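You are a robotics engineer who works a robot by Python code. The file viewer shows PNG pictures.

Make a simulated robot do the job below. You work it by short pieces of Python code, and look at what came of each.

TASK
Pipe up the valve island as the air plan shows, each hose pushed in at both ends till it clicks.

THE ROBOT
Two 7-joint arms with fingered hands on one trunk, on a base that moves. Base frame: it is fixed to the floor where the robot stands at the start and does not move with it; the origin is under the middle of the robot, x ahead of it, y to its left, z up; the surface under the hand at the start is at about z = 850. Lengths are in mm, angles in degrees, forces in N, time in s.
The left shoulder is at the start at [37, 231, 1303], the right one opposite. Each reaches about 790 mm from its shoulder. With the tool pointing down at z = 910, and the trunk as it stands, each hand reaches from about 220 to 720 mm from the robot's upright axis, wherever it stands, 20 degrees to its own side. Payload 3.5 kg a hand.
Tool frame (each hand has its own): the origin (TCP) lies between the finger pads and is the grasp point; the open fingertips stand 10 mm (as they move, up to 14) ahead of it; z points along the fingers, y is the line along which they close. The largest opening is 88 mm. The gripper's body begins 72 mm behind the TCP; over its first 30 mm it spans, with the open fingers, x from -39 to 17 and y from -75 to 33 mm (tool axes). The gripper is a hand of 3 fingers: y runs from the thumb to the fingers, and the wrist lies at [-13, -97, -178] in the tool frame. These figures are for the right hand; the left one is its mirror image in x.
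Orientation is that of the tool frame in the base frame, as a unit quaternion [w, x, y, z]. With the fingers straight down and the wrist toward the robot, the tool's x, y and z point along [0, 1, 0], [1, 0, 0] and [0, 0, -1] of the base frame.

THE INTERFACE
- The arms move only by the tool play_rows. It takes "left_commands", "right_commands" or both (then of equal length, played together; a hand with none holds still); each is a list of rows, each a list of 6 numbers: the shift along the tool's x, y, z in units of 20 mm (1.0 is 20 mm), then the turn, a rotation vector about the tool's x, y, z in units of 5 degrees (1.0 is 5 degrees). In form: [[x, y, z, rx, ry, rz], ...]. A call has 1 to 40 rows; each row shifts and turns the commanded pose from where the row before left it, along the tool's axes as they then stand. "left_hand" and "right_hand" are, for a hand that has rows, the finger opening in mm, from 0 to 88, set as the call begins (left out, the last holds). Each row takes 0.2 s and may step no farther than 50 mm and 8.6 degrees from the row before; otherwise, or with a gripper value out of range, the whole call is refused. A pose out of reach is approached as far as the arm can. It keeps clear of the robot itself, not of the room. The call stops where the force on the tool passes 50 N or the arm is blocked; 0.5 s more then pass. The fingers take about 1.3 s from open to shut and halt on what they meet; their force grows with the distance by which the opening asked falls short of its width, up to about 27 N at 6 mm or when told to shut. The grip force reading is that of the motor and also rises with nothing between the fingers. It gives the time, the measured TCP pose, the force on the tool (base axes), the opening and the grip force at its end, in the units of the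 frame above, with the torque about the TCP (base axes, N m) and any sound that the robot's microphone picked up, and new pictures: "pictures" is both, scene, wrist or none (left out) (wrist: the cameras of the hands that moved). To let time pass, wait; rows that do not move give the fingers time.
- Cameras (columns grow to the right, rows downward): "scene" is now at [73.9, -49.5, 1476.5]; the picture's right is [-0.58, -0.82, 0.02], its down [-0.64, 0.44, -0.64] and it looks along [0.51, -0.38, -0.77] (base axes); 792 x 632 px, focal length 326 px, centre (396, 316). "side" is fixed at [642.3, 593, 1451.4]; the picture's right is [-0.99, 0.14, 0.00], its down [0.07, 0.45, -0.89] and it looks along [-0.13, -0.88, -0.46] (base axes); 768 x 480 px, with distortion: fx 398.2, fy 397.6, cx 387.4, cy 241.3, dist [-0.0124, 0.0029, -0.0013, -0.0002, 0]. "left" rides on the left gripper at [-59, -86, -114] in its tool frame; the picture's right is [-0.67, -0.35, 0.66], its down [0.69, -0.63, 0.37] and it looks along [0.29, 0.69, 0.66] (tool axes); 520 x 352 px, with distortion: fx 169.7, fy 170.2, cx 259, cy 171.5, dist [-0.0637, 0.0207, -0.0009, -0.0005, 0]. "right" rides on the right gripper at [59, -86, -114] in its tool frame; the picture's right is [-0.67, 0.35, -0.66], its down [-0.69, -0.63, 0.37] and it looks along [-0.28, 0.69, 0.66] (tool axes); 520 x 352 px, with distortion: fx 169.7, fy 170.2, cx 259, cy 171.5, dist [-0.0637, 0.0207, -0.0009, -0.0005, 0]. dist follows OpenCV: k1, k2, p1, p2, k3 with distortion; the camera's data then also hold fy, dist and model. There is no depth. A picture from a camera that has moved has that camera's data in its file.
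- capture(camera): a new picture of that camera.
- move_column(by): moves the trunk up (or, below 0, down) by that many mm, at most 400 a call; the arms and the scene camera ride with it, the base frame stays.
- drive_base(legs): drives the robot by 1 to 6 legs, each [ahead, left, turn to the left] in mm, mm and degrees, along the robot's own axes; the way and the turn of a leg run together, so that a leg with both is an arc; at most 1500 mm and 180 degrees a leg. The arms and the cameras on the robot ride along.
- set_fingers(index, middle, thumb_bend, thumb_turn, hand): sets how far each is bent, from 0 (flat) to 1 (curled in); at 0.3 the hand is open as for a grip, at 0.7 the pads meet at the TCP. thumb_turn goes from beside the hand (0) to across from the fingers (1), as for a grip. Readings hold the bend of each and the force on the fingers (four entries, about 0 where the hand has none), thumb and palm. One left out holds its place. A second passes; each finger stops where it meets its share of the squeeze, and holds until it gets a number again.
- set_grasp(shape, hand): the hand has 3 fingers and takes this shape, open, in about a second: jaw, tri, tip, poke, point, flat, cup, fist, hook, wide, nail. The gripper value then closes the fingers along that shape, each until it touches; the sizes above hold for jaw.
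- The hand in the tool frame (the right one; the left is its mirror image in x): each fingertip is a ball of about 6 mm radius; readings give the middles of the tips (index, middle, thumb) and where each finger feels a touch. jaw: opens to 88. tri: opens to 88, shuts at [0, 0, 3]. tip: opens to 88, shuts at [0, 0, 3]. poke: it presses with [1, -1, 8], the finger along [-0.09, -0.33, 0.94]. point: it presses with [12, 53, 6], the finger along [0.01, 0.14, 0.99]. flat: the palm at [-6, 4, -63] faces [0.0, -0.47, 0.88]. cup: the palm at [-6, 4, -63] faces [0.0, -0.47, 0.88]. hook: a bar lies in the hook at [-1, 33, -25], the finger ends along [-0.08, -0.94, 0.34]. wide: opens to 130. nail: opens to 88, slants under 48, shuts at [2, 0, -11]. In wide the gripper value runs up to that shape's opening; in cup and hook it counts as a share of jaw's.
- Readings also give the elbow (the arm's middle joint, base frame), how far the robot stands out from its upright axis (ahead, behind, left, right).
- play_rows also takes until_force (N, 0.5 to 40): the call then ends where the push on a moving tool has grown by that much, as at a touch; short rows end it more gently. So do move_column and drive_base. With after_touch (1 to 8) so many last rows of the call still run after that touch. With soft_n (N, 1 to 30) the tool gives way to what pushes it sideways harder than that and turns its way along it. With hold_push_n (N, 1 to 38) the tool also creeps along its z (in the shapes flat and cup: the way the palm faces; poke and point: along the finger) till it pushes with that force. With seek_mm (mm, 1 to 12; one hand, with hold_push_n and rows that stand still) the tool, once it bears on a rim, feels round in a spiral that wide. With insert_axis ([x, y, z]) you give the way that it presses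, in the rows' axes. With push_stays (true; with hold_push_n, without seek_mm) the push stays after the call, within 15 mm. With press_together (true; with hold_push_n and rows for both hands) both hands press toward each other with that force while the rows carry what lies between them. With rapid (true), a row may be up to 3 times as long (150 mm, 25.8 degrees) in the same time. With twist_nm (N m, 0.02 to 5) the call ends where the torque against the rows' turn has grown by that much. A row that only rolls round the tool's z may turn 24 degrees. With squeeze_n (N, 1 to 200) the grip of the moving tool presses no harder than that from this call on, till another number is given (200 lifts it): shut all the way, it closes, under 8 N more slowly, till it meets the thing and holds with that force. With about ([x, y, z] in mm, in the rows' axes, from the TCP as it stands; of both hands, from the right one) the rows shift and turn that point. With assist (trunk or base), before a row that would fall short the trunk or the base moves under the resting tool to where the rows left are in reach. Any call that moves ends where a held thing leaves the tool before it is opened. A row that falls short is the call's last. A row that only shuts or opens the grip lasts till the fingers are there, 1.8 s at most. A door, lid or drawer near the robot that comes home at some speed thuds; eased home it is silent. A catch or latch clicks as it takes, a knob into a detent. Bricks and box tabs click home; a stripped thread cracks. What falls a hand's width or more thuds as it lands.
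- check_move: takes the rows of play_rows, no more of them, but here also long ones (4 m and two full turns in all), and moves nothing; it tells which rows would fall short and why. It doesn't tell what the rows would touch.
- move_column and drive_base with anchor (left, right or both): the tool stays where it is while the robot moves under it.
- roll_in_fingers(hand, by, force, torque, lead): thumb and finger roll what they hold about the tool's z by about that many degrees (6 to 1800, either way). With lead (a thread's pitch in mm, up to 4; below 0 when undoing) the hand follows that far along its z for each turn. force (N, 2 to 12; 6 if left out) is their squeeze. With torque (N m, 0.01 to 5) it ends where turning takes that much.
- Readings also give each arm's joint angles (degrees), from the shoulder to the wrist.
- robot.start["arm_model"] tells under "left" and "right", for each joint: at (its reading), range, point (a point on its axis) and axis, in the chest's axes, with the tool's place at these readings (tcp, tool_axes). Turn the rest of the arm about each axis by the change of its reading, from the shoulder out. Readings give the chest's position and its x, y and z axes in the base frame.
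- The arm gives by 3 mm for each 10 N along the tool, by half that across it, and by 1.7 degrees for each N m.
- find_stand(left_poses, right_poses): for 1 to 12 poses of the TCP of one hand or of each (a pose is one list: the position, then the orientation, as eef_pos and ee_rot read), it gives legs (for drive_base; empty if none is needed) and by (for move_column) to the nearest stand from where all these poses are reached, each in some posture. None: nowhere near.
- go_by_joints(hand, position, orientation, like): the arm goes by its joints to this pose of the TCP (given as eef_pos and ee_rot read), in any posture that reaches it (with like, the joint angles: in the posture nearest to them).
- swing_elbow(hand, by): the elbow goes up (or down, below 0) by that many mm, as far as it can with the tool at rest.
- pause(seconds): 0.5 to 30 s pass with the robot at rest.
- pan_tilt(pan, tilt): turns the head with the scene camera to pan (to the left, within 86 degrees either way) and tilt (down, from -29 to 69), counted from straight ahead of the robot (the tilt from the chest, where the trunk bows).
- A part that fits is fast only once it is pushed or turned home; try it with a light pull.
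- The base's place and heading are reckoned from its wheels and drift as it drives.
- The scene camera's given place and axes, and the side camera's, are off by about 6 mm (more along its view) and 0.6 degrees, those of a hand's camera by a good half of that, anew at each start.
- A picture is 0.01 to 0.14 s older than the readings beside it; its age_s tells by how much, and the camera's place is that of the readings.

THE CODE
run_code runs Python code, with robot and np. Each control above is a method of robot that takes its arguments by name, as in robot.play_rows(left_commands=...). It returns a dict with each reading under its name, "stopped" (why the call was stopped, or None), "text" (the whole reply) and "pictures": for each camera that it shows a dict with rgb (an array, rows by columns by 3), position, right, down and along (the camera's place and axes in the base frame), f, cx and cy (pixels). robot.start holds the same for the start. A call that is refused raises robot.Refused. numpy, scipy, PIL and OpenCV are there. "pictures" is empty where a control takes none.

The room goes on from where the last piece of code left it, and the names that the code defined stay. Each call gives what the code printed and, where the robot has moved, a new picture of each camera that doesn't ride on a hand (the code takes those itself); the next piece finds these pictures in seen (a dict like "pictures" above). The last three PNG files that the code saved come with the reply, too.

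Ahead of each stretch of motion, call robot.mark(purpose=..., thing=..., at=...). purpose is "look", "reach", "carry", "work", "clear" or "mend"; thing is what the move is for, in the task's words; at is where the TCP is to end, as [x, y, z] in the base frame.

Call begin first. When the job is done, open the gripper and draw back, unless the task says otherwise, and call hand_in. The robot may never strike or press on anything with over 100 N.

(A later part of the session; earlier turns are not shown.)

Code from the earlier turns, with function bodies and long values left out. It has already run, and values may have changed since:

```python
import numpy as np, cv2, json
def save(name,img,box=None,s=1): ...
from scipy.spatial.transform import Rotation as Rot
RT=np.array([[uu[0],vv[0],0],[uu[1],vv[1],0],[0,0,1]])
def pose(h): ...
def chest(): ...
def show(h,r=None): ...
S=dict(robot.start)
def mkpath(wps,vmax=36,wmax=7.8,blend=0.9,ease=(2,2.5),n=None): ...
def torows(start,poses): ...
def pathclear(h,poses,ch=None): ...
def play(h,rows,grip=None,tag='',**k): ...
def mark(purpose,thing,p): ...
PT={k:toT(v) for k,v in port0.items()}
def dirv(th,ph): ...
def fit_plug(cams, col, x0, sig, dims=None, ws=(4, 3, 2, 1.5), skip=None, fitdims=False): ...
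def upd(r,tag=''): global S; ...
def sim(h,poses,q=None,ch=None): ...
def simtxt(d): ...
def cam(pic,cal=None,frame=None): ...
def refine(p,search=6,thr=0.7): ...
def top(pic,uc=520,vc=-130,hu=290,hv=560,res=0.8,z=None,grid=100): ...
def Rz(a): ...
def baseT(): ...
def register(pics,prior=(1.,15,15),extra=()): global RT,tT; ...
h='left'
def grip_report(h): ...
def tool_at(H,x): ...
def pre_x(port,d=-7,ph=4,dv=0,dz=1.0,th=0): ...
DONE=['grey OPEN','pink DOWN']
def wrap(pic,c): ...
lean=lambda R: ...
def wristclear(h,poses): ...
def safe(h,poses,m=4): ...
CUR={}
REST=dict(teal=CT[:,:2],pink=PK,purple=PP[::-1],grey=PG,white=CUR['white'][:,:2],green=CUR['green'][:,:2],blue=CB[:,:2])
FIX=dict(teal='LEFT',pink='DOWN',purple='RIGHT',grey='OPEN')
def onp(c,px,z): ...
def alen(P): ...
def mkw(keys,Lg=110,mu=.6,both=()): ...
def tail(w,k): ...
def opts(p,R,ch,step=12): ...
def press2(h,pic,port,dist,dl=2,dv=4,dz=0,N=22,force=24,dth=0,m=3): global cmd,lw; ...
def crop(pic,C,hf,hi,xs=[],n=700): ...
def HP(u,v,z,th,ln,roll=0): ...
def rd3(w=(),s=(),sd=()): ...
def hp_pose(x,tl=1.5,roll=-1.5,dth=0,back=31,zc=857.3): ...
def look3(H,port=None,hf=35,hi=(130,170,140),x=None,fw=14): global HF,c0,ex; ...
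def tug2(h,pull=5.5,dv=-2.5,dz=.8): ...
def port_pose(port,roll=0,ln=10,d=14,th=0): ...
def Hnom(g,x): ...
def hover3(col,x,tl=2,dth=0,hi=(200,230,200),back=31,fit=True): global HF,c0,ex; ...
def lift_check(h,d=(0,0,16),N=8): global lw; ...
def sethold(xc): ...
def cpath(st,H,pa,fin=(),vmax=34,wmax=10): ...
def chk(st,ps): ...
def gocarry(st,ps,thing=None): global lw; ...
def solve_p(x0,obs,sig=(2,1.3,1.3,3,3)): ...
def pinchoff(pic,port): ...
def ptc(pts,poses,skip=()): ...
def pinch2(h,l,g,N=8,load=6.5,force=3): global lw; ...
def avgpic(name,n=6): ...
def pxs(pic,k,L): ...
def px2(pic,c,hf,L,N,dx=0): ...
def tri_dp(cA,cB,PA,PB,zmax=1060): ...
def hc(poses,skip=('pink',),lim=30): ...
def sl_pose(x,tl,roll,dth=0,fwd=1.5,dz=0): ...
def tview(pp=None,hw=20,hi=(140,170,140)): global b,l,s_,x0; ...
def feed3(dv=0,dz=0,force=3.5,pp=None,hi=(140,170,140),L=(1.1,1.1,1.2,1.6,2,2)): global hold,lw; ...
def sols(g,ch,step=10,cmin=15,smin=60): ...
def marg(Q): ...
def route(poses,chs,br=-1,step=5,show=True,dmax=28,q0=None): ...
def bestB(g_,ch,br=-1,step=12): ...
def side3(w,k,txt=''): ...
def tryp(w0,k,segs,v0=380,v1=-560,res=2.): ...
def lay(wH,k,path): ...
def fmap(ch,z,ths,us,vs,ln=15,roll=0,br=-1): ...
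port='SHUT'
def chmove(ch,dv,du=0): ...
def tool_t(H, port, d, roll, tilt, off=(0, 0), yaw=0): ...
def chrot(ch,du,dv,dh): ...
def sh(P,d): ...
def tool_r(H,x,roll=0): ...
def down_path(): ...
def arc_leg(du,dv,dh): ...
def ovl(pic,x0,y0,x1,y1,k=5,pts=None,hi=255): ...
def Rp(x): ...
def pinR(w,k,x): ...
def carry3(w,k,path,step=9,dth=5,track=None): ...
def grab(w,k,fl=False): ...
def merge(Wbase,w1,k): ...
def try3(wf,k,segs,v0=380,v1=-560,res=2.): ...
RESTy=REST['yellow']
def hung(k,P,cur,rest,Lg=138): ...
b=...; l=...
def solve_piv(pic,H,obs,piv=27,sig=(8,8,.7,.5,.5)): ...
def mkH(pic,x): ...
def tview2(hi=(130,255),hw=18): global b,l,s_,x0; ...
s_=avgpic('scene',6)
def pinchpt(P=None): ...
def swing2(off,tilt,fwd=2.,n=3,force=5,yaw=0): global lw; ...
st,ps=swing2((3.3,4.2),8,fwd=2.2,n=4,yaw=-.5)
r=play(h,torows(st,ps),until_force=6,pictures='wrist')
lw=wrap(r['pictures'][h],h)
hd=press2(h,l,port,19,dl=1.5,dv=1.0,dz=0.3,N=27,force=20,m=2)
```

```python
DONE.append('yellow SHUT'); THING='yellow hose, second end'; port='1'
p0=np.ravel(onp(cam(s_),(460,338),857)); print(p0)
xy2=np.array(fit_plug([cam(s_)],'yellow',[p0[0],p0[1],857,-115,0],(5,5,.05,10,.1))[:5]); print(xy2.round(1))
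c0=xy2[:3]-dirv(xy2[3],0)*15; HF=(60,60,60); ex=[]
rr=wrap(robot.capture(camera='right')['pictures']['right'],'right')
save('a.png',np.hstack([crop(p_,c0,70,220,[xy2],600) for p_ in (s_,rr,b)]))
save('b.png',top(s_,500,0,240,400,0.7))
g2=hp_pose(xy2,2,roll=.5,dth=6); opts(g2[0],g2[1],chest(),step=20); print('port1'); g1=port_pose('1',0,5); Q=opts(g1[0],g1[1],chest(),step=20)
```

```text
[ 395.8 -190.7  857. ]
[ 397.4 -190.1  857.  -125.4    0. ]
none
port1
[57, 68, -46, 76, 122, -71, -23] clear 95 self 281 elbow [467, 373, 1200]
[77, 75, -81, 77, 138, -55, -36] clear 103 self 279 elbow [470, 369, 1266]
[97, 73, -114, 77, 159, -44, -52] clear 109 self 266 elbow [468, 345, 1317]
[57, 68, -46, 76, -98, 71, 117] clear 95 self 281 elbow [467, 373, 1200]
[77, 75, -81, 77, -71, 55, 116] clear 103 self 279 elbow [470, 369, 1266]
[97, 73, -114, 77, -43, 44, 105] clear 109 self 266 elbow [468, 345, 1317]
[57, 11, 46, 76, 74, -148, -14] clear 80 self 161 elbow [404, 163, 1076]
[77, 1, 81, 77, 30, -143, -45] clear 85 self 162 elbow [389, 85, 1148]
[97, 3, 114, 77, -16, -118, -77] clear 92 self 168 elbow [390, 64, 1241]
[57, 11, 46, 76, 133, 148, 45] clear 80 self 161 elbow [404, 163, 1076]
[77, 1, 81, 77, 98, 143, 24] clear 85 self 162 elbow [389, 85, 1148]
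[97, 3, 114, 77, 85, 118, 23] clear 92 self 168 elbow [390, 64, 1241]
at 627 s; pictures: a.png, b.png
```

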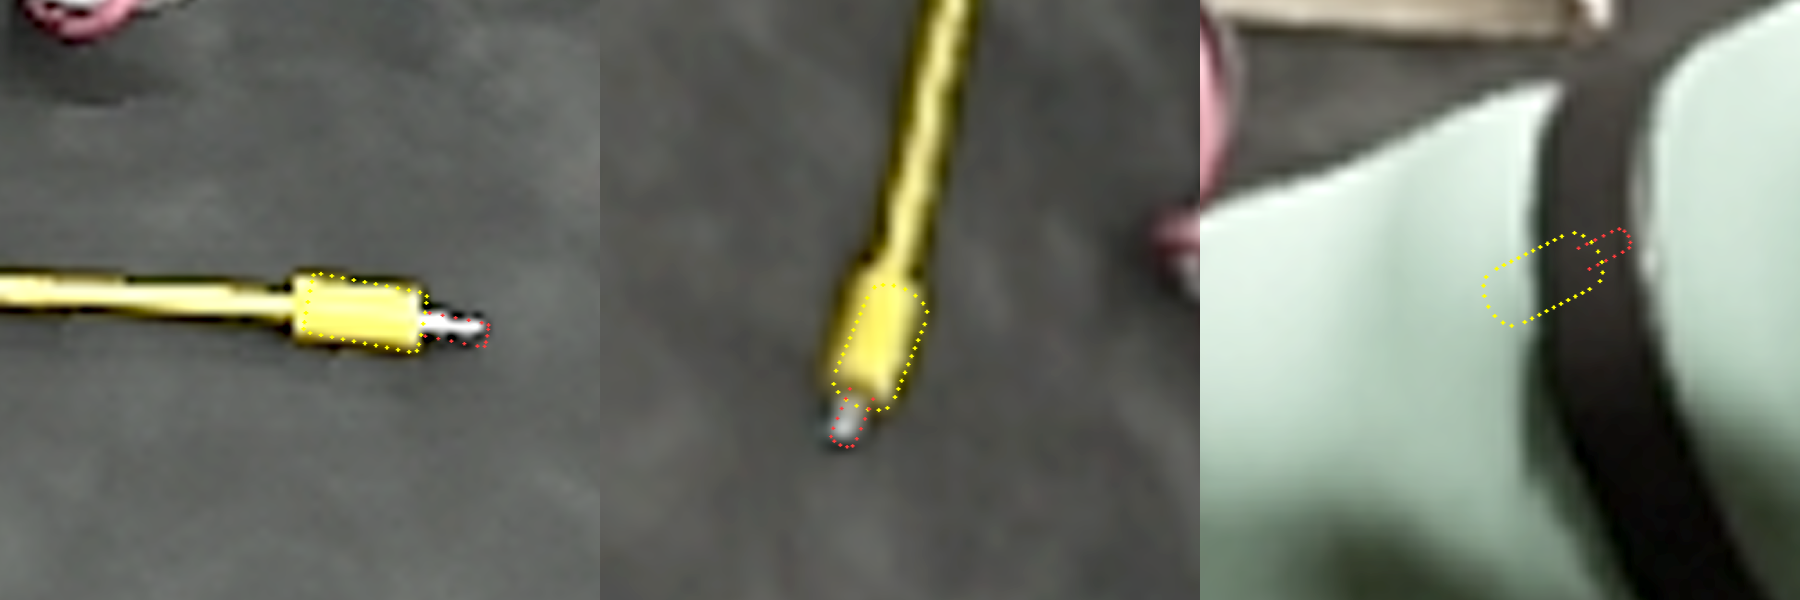

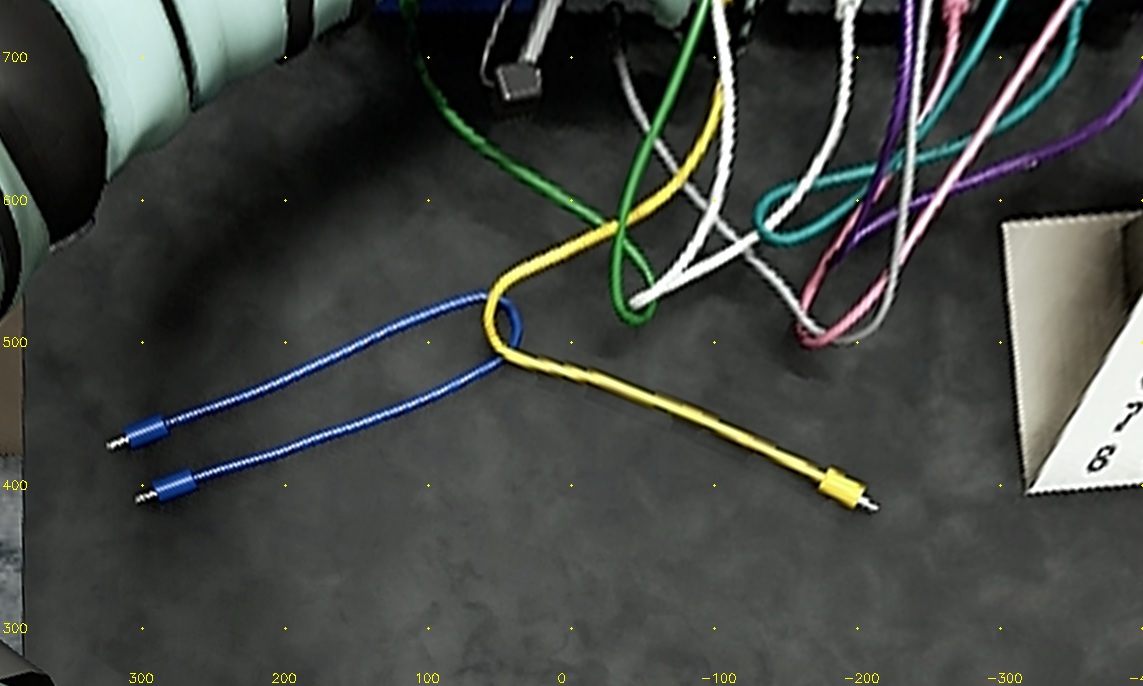

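```python
xy2[3]=-121.5; g2=hp_pose(xy2,2,roll=.5,dth=8); Hn=Hnom(g2,xy2); chN=chest(); print(hc([g2,sh(g2,(0,0,22))]),pathclear(h,[g2])[0])
st=pose(h); Rs=st[1]
wd=[sh(st,Rs@[-10,0,-22]),(st[0]+[-22,70,42],Rs),HP(590,75,1005,0,12,-18),HP(520,70,1090,-25,6,-5)]
pw=mkpath([st]+wd,vmax=30,wmax=8); dW=sim(h,pw); qW=np.array(dW['Q'][-1]); print(simtxt(dW),hc(pw[1:]))
pa=[(385,-180,900,-105,4),(385,-110,975,-65,10),(460,10,1050,-15,14),(580,62,1050,0,14),pre_x('1',d=-12,th=0,ph=10,dz=-.5)]
fin=[pre_x('1',d=4,ph=3,dz=0),pre_x('1',d=18,ph=5,dz=0)]
for du,dv,dh in [(0,-100,0),(0,-140,0),(0,-80,-8),(0,-140,8),(0,-180,10)]:
    c2,f=chrot(chN,du,dv,dh); s2=f(pw[-1]); p3=mkpath([s2,HP(440,-110,1050,-85,3),HP(412,-160,950,-113,2),g2],vmax=36,wmax=9); d3=sim(h,p3,q=qW,ch=c2)
    p4=mkpath([g2]+[tool_at(Hn,w) for w in pa],vmax=34,wmax=10)+[tool_at(Hn,w) for w in fin]; d4=sim(h,p4,q=np.array(d3['Q'][-1]),ch=c2)
    print(du,dv,dh,simtxt(d3),'\n        ',simtxt(d4))
```

```text
{'purple': (23, 9), 'grey': (12, 7)} (22, 'table', 6)
err 0.000 arm 55(row 0) hand 29 self 216 limit 23 q4min 57 q6min 26 dq 10 end [57, 85, -48, 106, 140, -68, -35] {'grey': (22, 16), 'white': (0, 5), 'green': (7, 5)}
0 -100 0 err 0.000 arm 93(row 14) hand 21 self 179 limit 8 q4min 57 q6min 69 dq 6 end [64, 24, -65, 58, 139, -121, -83] 
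         err 0.000 arm 91(row 20) hand 18 self 172 limit 8 q4min 61 q6min 46 dq 13 end [43, 78, -35, 78, 132, -77, -38]
0 -140 0 err 0.000 arm 93(row 14) hand 21 self 195 limit 7 q4min 70 q6min 69 dq 6 end [60, 32, -64, 70, 139, -120, -81] 
         err 0.000 arm 92(row 20) hand 18 self 157 limit 7 q4min 73 q6min 31 dq 14 end [38, 82, -32, 78, 137, -78, -43]
0 -80 -8 err 0.000 arm 93(row 13) hand 21 self 199 limit 9 q4min 65 q6min 69 dq 6 end [60, 33, -63, 66, 139, -117, -81] 
         err 0.000 arm 96(row 20) hand 18 self 168 limit 4 q4min 69 q6min 25 dq 15 end [34, 93, -39, 85, 141, -64, -45]
0 -140 8 err 0.000 arm 93(row 15) hand 21 self 168 limit 6 q4min 56 q6min 69 dq 6 end [66, 19, -66, 56, 139, -125, -85] 
         err 0.000 arm 89(row 20) hand 18 self 172 limit 12 q4min 59 q6min 58 dq 13 end [52, 68, -37, 70, 131, -86, -39]
0 -180 10 err 0.000 arm 93(row 15) hand 21 self 177 limit 5 q4min 64 q6min 69 dq 6 end [63, 24, -66, 65, 139, -126, -83] 
         err 0.000 arm 90(row 20) hand 18 self 162 limit 13 q4min 66 q6min 57 dq 12 end [52, 68, -36, 67, 134, -90, -43]
at 627 s; pictures: none, as the robot has not moved
```

```python
wd=[sh(st,Rs@[-9,0,-19]),(st[0]+[-20,65,27],Rs),(st[0]+[-40,135,62],Rs),HP(575,75,1030,-5,10,-14),HP(520,60,1090,-30,6,-4)]
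pw=mkpath([st]+wd,vmax=30,wmax=8,ease=(2.5,2.5),blend=.7); print(hc(pw[1:]),[p_[0].round().tolist() for p_ in pw[:6]]); tx=chk(st,pw); print(tx)
if safe(h,pw) and 'every row' in tx:
    mark('clear','yellow hose',pw[-1][0]); r=play(h,[[0]*6]*2+torows(st,pw),grip=20,rapid=True); print(r.get('heard'))
    lg=arc_leg(0,-100,0); mark('reach',THING,g2[0]); r=upd(robot.drive_base(legs=[lg])); show(h,r); print(r['stopped'],baseT())
    s_=avgpic('scene',3); print(list(s_['obs'])); register([s_]); print(baseT())
    xy2=np.array(fit_plug([cam(s_)],'yellow',list(xy2),(5,5,.05,6,.1))[:5]); print(xy2.round(1))
```

```text
{'grey': (15, 13), 'white': (8, 5), 'green': (12, 5)} [[655.0, -89.0, 911.0], [647.0, -77.0, 920.0], [641.0, -51.0, 930.0], [636.0, -24.0, 939.0], [629.0, 1.0, 950.0], [622.0, 25.0, 963.0]]
every row is in reach
left fingertips at the last pose, as now bent (base frame): [[493.0, -155.0, 1085.0], [503.0, -166.0, 1086.0], [506.0, -150.0, 1085.0]]
  clear (29, 'island', 0) wrist 28.2 
left T [ 517.8   59.5 1088.4] q [ 57.  80. -45. 102. 142. -76. -36.] elbow [ 448.  419. 1239.] F [-0.6  0.5  0.7] w 21.4 gf 0.0 t 632.1
   {"left joints allow a turn about the tool's z of": [50.0, -140.0]}
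None
left T [ 518.5  -44.5 1089.3] q [ 57.  80. -46. 103. 142. -76. -35.] elbow [ 446.  319. 1241.] F [-0.1 -0.4  0.5] w 21.4 gf 0.1 t 633.9
None (np.float64(-0.057896176603311034), np.float64(25.653342585075535), np.float64(-36.407939275919674))
['AIR', '1', '2', 'OUT', 'BLOW']
frame change yaw,du,dv [ 0.  -1.7 -0.5] sd [0.2 1.8 2.6] e [-0.  -0.1 -0.2  0.  -0.   0. ]
(np.float64(-1.7746069777654165), np.float64(25.130174271072374), np.float64(-36.41198752853255))
[ 396.8 -190.4  857.  -127.1   -0. ]
at 634 s; pictures: scene, side
```

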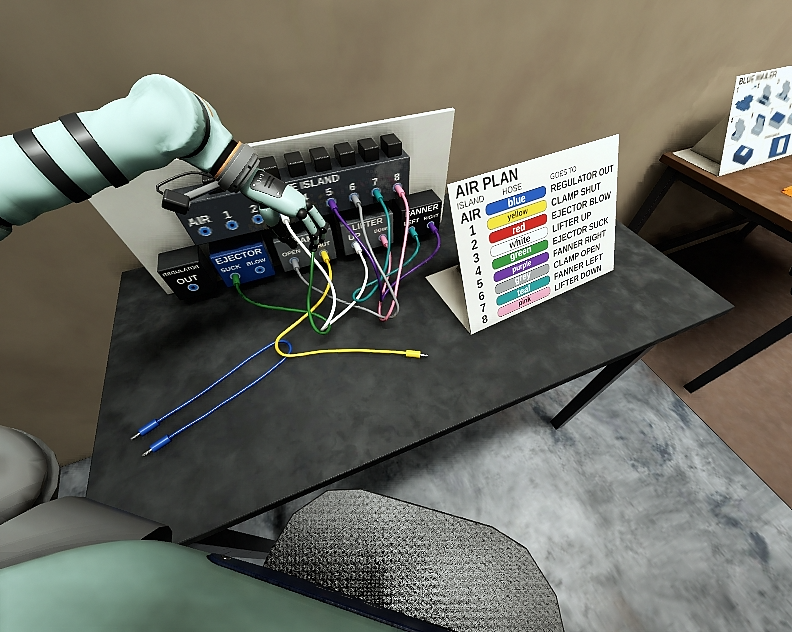

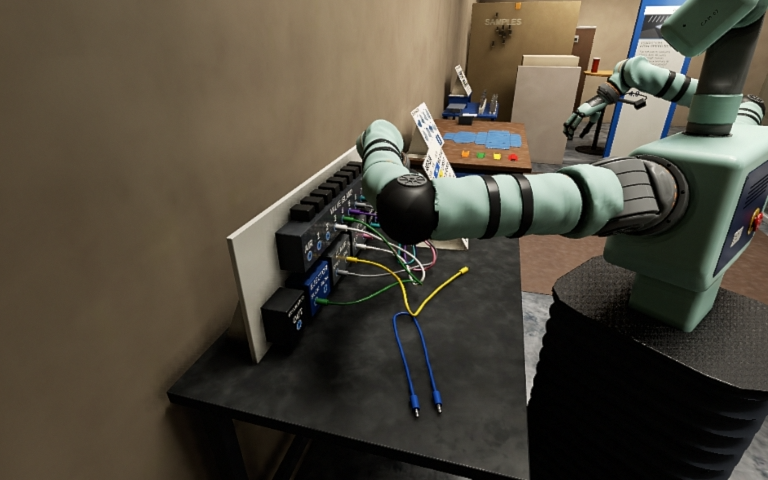

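```python
xy2[3]=-123; g2=hp_pose(xy2,2,roll=.5,dth=8); hov=sh(g2,(0,0,22)); Hn=Hnom(g2,xy2); st=pose(h)
p3=mkpath([st,HP(440,-115,1050,-85,3),HP(412,-160,950,-112,2),hov],vmax=38,wmax=10,ease=(2.5,2.5))
p4=mkpath([g2]+[tool_at(Hn,w) for w in pa],vmax=36,wmax=12)+[tool_at(Hn,w) for w in fin]
print(len(p3),len(p4),simtxt(sim(h,p3+[g2]+p4)),hc(p3)); tx=chk(st,p3+[g2]+p4); print(tx)
if safe(h,p3) and 'every row' in tx:
    mark('reach',THING,g2[0]); r=play(h,torows(st,p3),rapid=True,pictures='wrist'); lw=wrap(r['pictures'][h],h); l=lw; refine(l); s_=avgpic('scene',2); b=avgpic('side',2)
    xs=hover3('yellow',xy2,2,8,hi=(230,255,255),fit=False)
```

```text
13 19 err 0.000 arm 90(row 32) hand 18 self 177 limit 8 q4min 57 q6min 49 dq 14 end [41, 76, -30, 77, 131, -80, -37] {'grey': (21, 9)}
every row is in reach
left fingertips at the last pose, as now bent (base frame): [[627.0, -221.0, 1023.0], [639.0, -227.0, 1024.0], [647.0, -194.0, 1025.0]]
  clear (44, 'table', 6) wrist 156.4 
left T [ 411.7 -160.7  881.7] q [  64.   26.  -62.   62.  142. -126.  -79.] elbow [ 424.   71. 1116.] F [ 1.  -0.7 -0.9] w 21.4 gf 0.1 t 636.8
   {"left joints allow a turn about the tool's z of": [130.0, -230.0]}
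scene fit [ 396.8 -190.4  857.  -123.    -0. ]
  hose 35 [ 408.8 -156.5  849.4] side offset -8.4
  hose 50 [ 418.5 -144.9  856.3] side offset -6.6
at 637 s; pictures: scene, side, a.png
```

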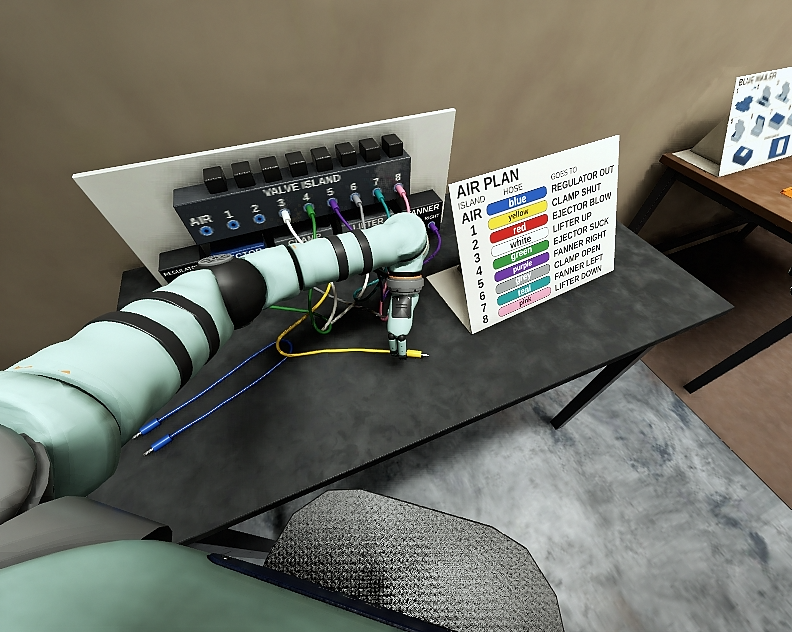

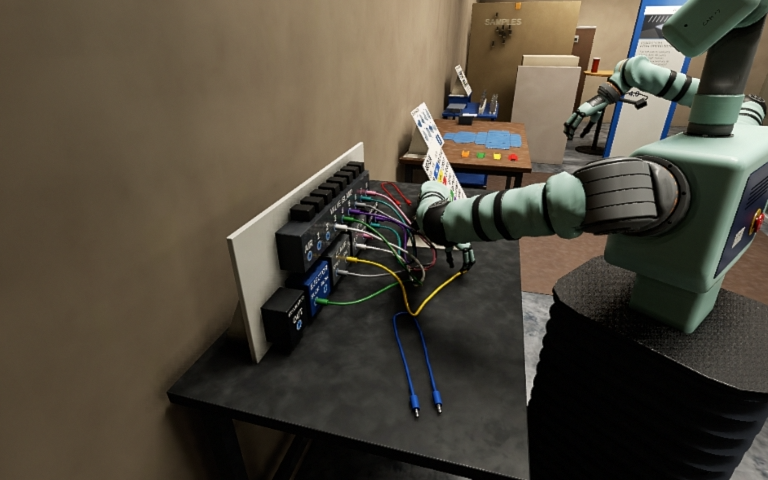

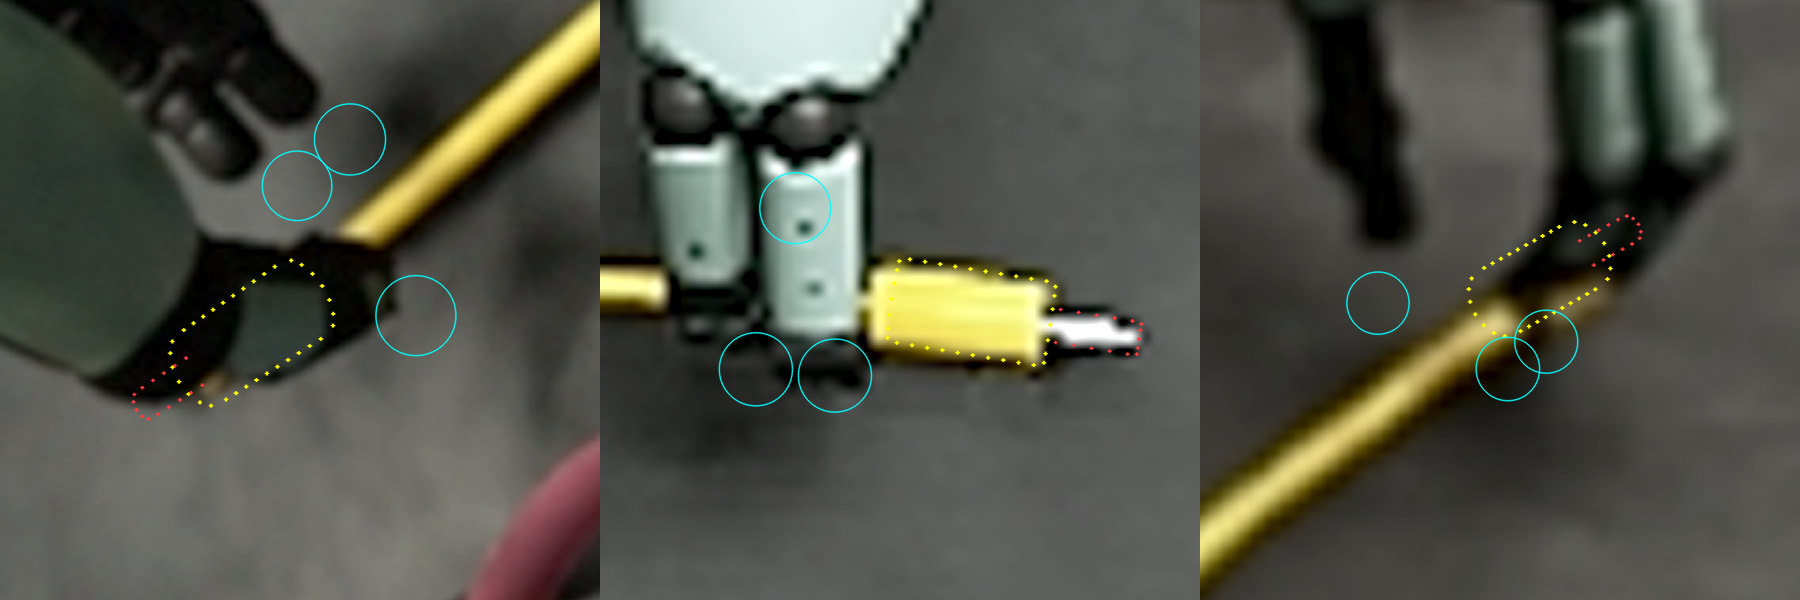

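```python
xq=solve_p(np.array([397.5,-189,857.2,-121,0]),rd3(w=[('ln',365,230,.6),('ln',430,172,.8)],s=[('pt',875,303,-13,1.),('pt',1043,321,13,1.),('pt',1138,334,28,1.2),('ln',660,288,1.5)]),sig=(4,4,.5,5,1))
g=hp_pose(xq,2,roll=.5,dth=7); print(g[0].round(1))
tp=np.array(S[h+'_fingertips']); ex=[(g[0]+g[1]@t,6) for t in tp]
im0=np.hstack([crop(p_,c0,f_,h_,[xq],600) for p_,f_,h_ in zip((l,s_),HF,(230,255))])
mark('reach',THING,g[0]); ok=pinch2(h,l,g); print(ok)
l=lw; ex=[]; save('a.png',np.hstack([im0,crop(l,c0,50,230,[xq],600)]))
```

```text
x [ 396.5 -188.5  857.4 -117.8   -0.5] d [-1.   0.5  0.2  3.2 -0.5] res [-0.1  0.6  1.4  0.9 -0.5  0.2 -1.1 -0.6 -0.1] tip [-324.6 -282.  -170.8]
[ 408.7 -160.1  860.9]
left T [ 407.8 -160.3  860. ] q [  61.   25.  -61.   61.  138. -122.  -80.] elbow [ 419.   72. 1100.] F [-0.  -0.4  0.4] w 21.6 gf 0.0 t 639.5
  STOPPED stopped in row 10 (left hand): the force on the tool changed by as much as was asked; the commanded pose now lies on the row's line, as far along as the tool got
   {'left_touch': [[-9.5, 16.1, 10.4], None, None], "left joints allow a turn about the tool's z of": [130.0, -220.0], 'stopped in row 10 (left hand)': "the force on the tool changed by as much as was asked; the commanded pose now lies on the row's line, as far along as the tool got"}
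  F [1.3, 0.0, 0.1] tips [[-4.5, 15.7, 2.2], [8.5, 16.3, 2.6], [0.6, -16.2, 2.0]] touch-tip [[-5.0, 0.4, 8.2], None, None]
  off [-0.9 -0.2 -0.9]
left T [ 407.  -161.1  860.5] q [  62.   25.  -61.   60.  138. -122.  -80.] elbow [ 421.   73. 1103.] F [-1.   1.6  6.8] w 0.0 gf 1.2 t 640.7
   {'left_mean force': [-1.07, 1.13, 5.21], 'left_touch': [[-9.2, 7.8, 10.7], [5.7, 2.5, 11.3], [-2.8, -13.8, 10.6]], 'right_mean force': [0.06, -0.37, -0.19], "left joints allow a turn about the tool's z of": [130.0, -220.0]}
  F [0.4, 2.1, 3.3] tips [[-5.1, 5.9, 4.1], [9.0, 2.7, 4.4], [0.6, -10.4, 3.7]] touch-tip [[-4.1, 1.9, 6.6], [-3.3, -0.2, 6.9], [-3.4, -3.4, 6.9]]
  dz -2.0 gap 14.9 tip heights [5.2, 5.4, 5.9] Fz 5.21 bend [0.66, 0.7, 0.7, 1.0]
True
at 641 s; pictures: scene, side, a.png
```

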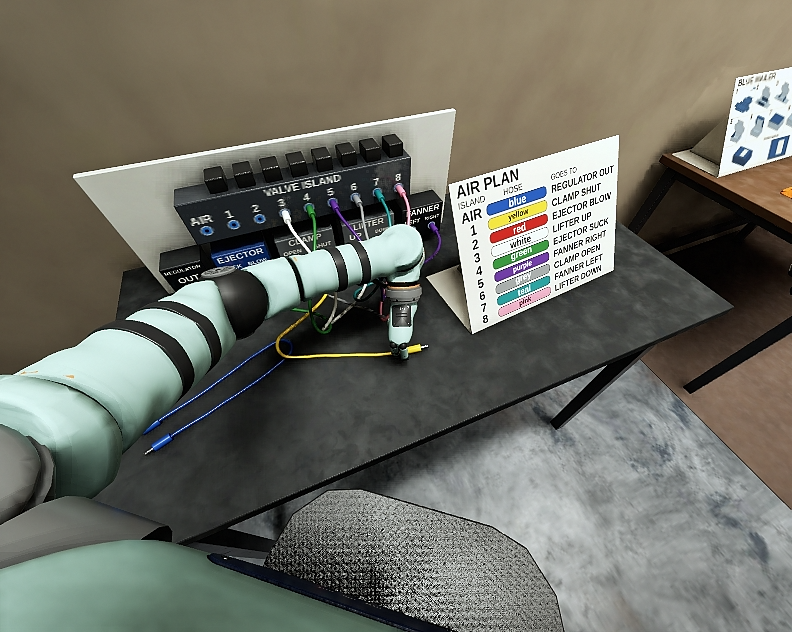

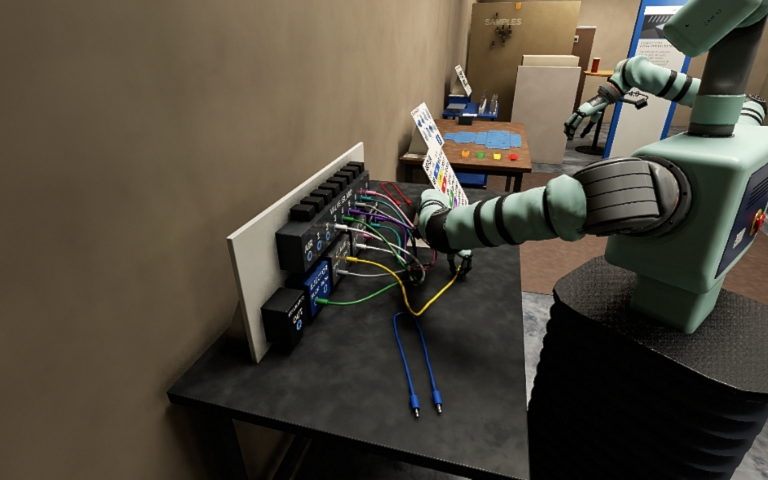

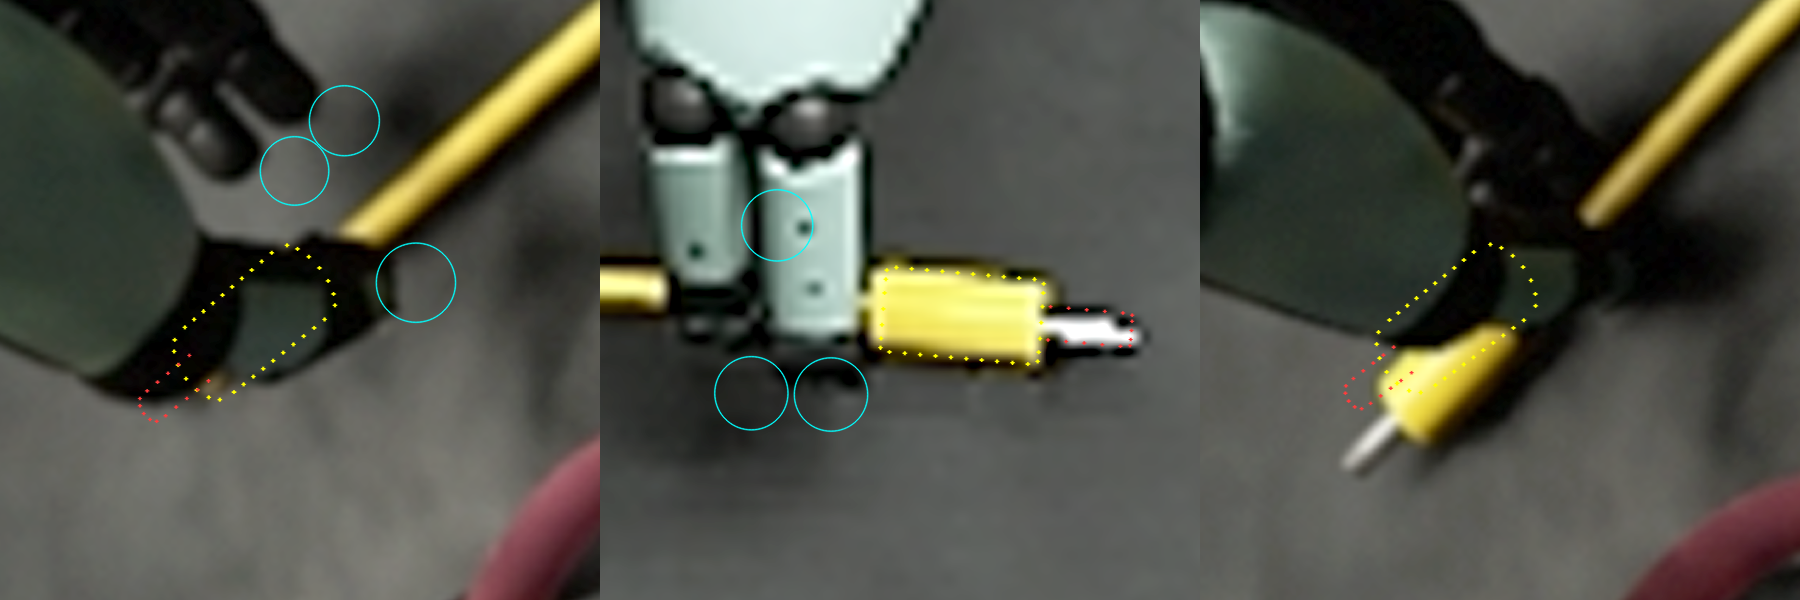

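```python
H=Hnom(pose(h),xq); mark('carry',THING,pose(h)[0]+[-6,2,18]); print(lift_check(h,(-6,2,18)))
l=lw; s_=avgpic('scene',2); b=avgpic('side',2); x0=look3(H,None,40,(220,255,230),fw=0); print(S[h+'_bend'])
```

```text
left T [ 401.1 -159.4  875.8] q [  62.   27.  -62.   66.  140. -122.  -77.] elbow [ 428.   77. 1108.] F [ 0.3 -0.7  0.1] w 0.0 gf 8.0 t 641.9
   {"left joints allow a turn about the tool's z of": [140.0, -220.0]}
  F [0.0, 0.1, 0.0] tips [[-5.8, 3.2, 4.6], [10.3, 1.6, 5.0], [-0.3, -12.3, 4.0]] touch-tip [None, None, None]
  gap 14.8
True
nominal [ 395.8 -189.3  873.4 -106.1    1.1] tip 
[0.68, 0.7, 0.7, 1.0]
at 643 s; pictures: scene, side, a.png
```

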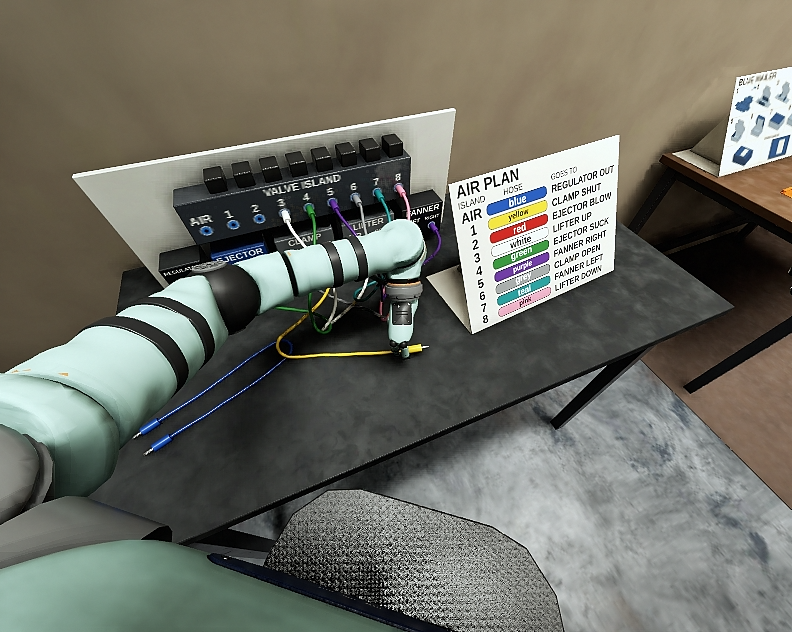

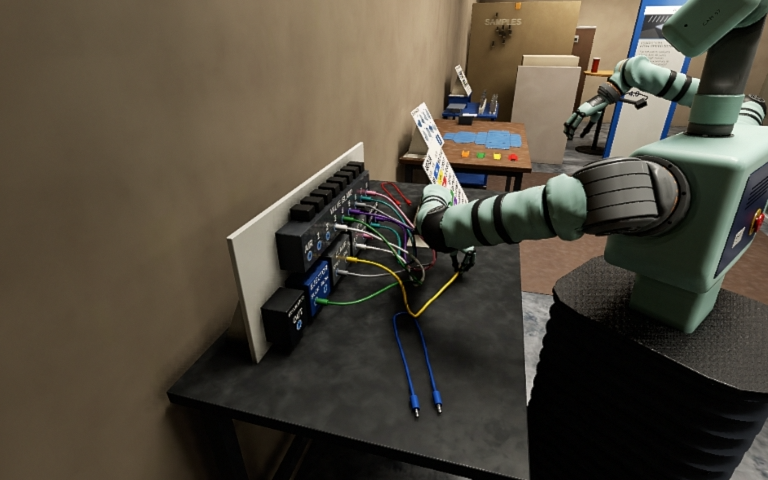

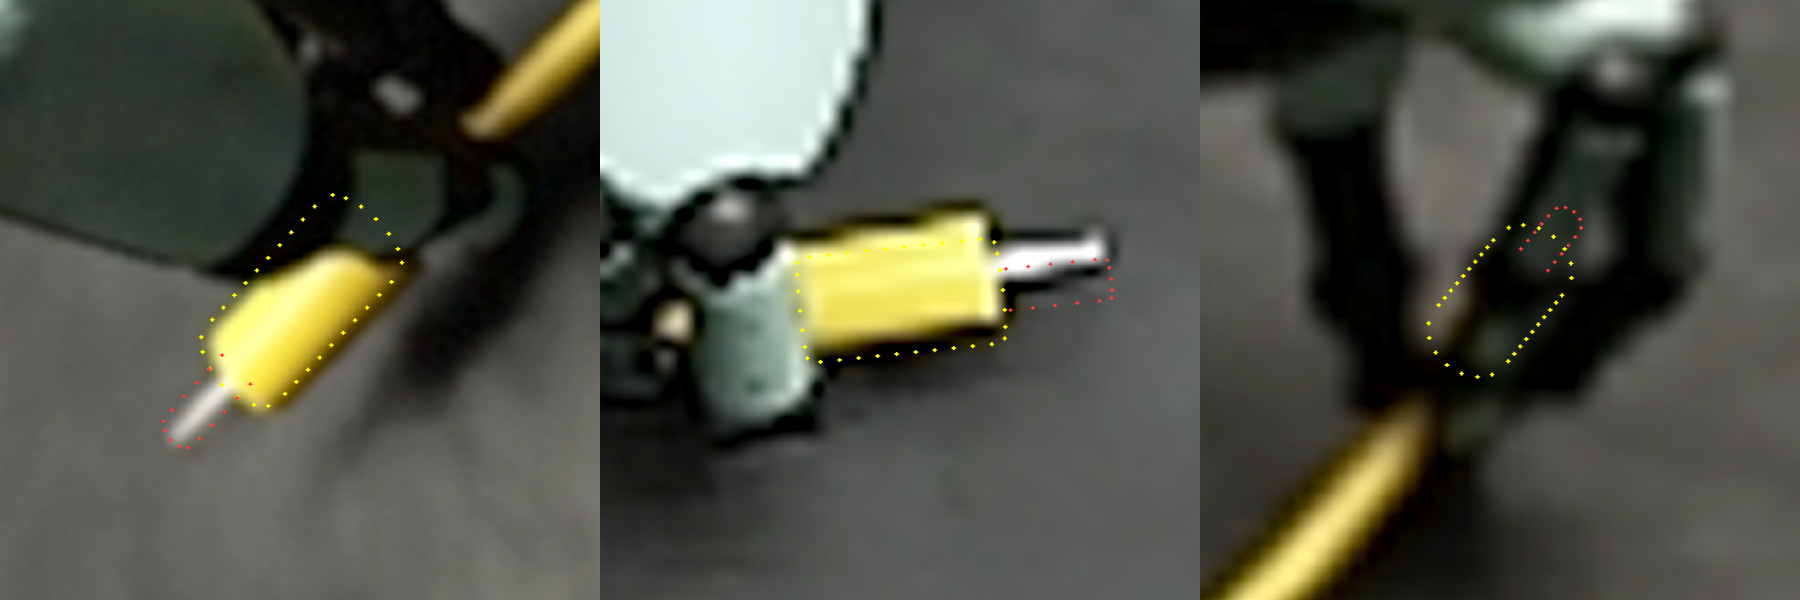

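```python
xc=solve_p(x0,rd3(w=[('pt',175,440,28,.8),('ln',222,392,.5),('ln',345,285,.8)],s=[('pt',995,265,13,.8),('pt',1105,248,28,1.),('ln',820,292,.8)]),sig=(4,4,4,8,8))
H,st=sethold(xc)
CUR['yellow']=np.array([PT['SHUT']+[-27.5,0,0],(640,-85,900),(600,-62,900),(565,-20,897),(538,25,885),(520,52,872),(495,48,861),(480,10,858),(455,-60,854),(425,-130,854),(404,-176,857)],float); print(alen(CUR['yellow']))
FIX['yellow']='SHUT'; REST['yellow']=np.array(RESTy)
W1=mkw(['green','white','grey','blue','yellow'],Lg=138,mu=.7,both=('green','white','grey')); print(tail(W1,'yellow').round())
W1g=grab(W1,'yellow')
pa=[(385,-175,905,-98,4),(390,-105,980,-62,10),(465,10,1050,-15,14),(580,62,1050,0,14),pre_x('1',d=-12,th=0,ph=10,dz=-.5)]
W1f,im=try3(W1g,'yellow',[pa[:2],[pa[2]],[pa[3]],[pa[4],(693.6,69,1028,0,0)]],v0=350,v1=-400,res=1.6); save('a.png',im)
ps,ok=cpath(st,H,pa,fin); print(hc(ps)); print(chk(st,ps+[tool_at(H,w) for w in fin]))
```

```text
x [ 398.7 -189.8  873.7 -107.1    6.3] d [ 2.8 -0.6  0.3 -1.   5.2] res [-0.9  0.4  0.5 -0.4 -0.5  0.5 -0.2  0.6  0.2] tip [-317.7 -285.2 -151.3]
hold [31.  -8.6  4.7] [ 1.  -0.1 -0.1]
504.4697009975774
[ 420. -195.  858. -113.]
free end [694. -91. 903.] 0 umin 379
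18 err 0.000 arm 84(row 19) hand 12 self 181 limit 13 q4min 67 q6min 53 dq 12 end [46, 75, -35, 72, 136, -85, -34] lean 5.9
  clear (44, 'island', 3) wrist 83.0 
{}
every row is in reach
left fingertips at the last pose, as now bent (base frame): [[629.0, -213.0, 1025.0], [644.0, -220.0, 1025.0], [640.0, -202.0, 1026.0]]
at 646 s; pictures: scene, side, a.png
```

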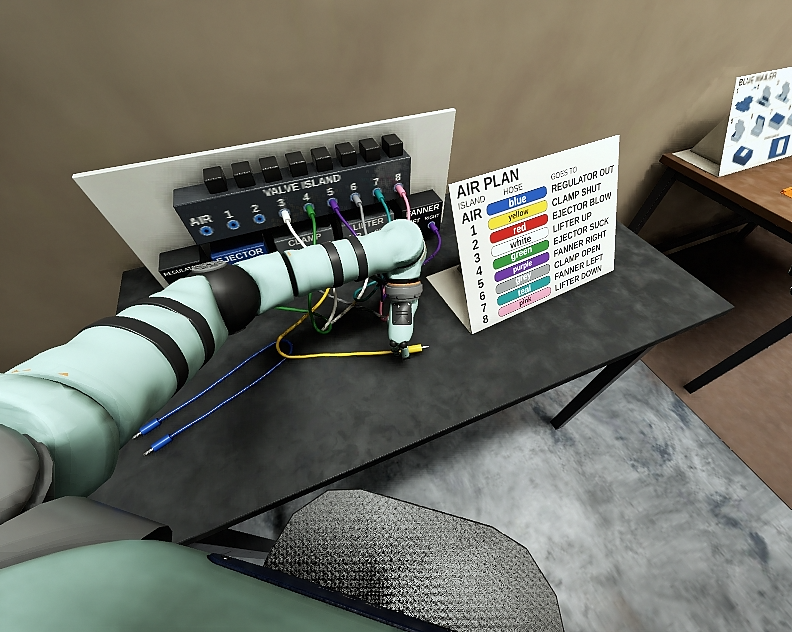

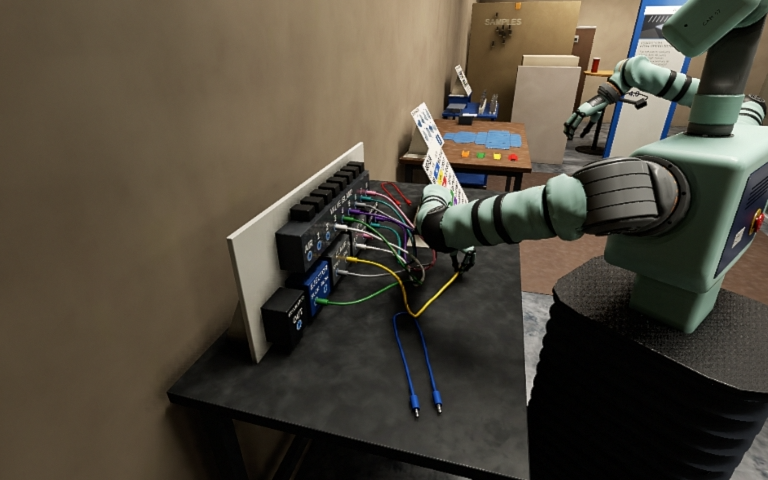

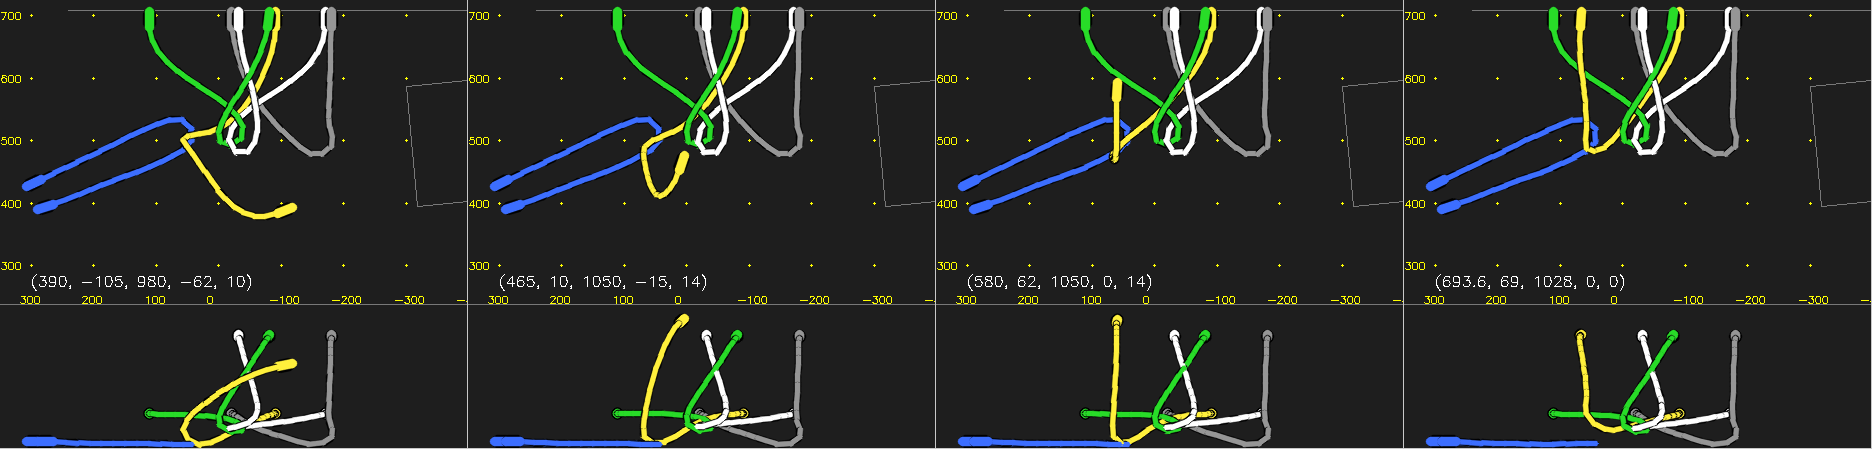

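```python
gocarry(st,ps,'yellow hose to port 1')
l=lw; refine(l); s_=avgpic('scene',2); b=avgpic('side',2); x0=look3(H,port,hf=32,hi=(150,200,150)); print(list(l['obs']),list(s_['obs']))
```

```text
left T [ 635.9   62.9 1023. ] q [ 37.  82. -32.  87. 130. -72. -34.] elbow [ 421.  355. 1208.] F [0.3 0.3 0.2] w 0.0 gf 8.5 t 650.2
   {"left joints allow a turn about the tool's z of": [80.0, -130.0]}
  F [0.0, 0.0, 0.1] tips [[-5.8, 3.2, 4.6], [11.0, 1.5, 4.6], [-0.2, -12.0, 4.4]] touch-tip [None, None, None]
  gap 14.5 None
nominal [ 668.7   69.9 1021.8    0.3   10.1] tip [-11.8   1.3  -1.3]
['AIR', '1', 'BLOW'] ['2', 'OUT', 'BLOW']
at 650 s; pictures: scene, side, a.png
```

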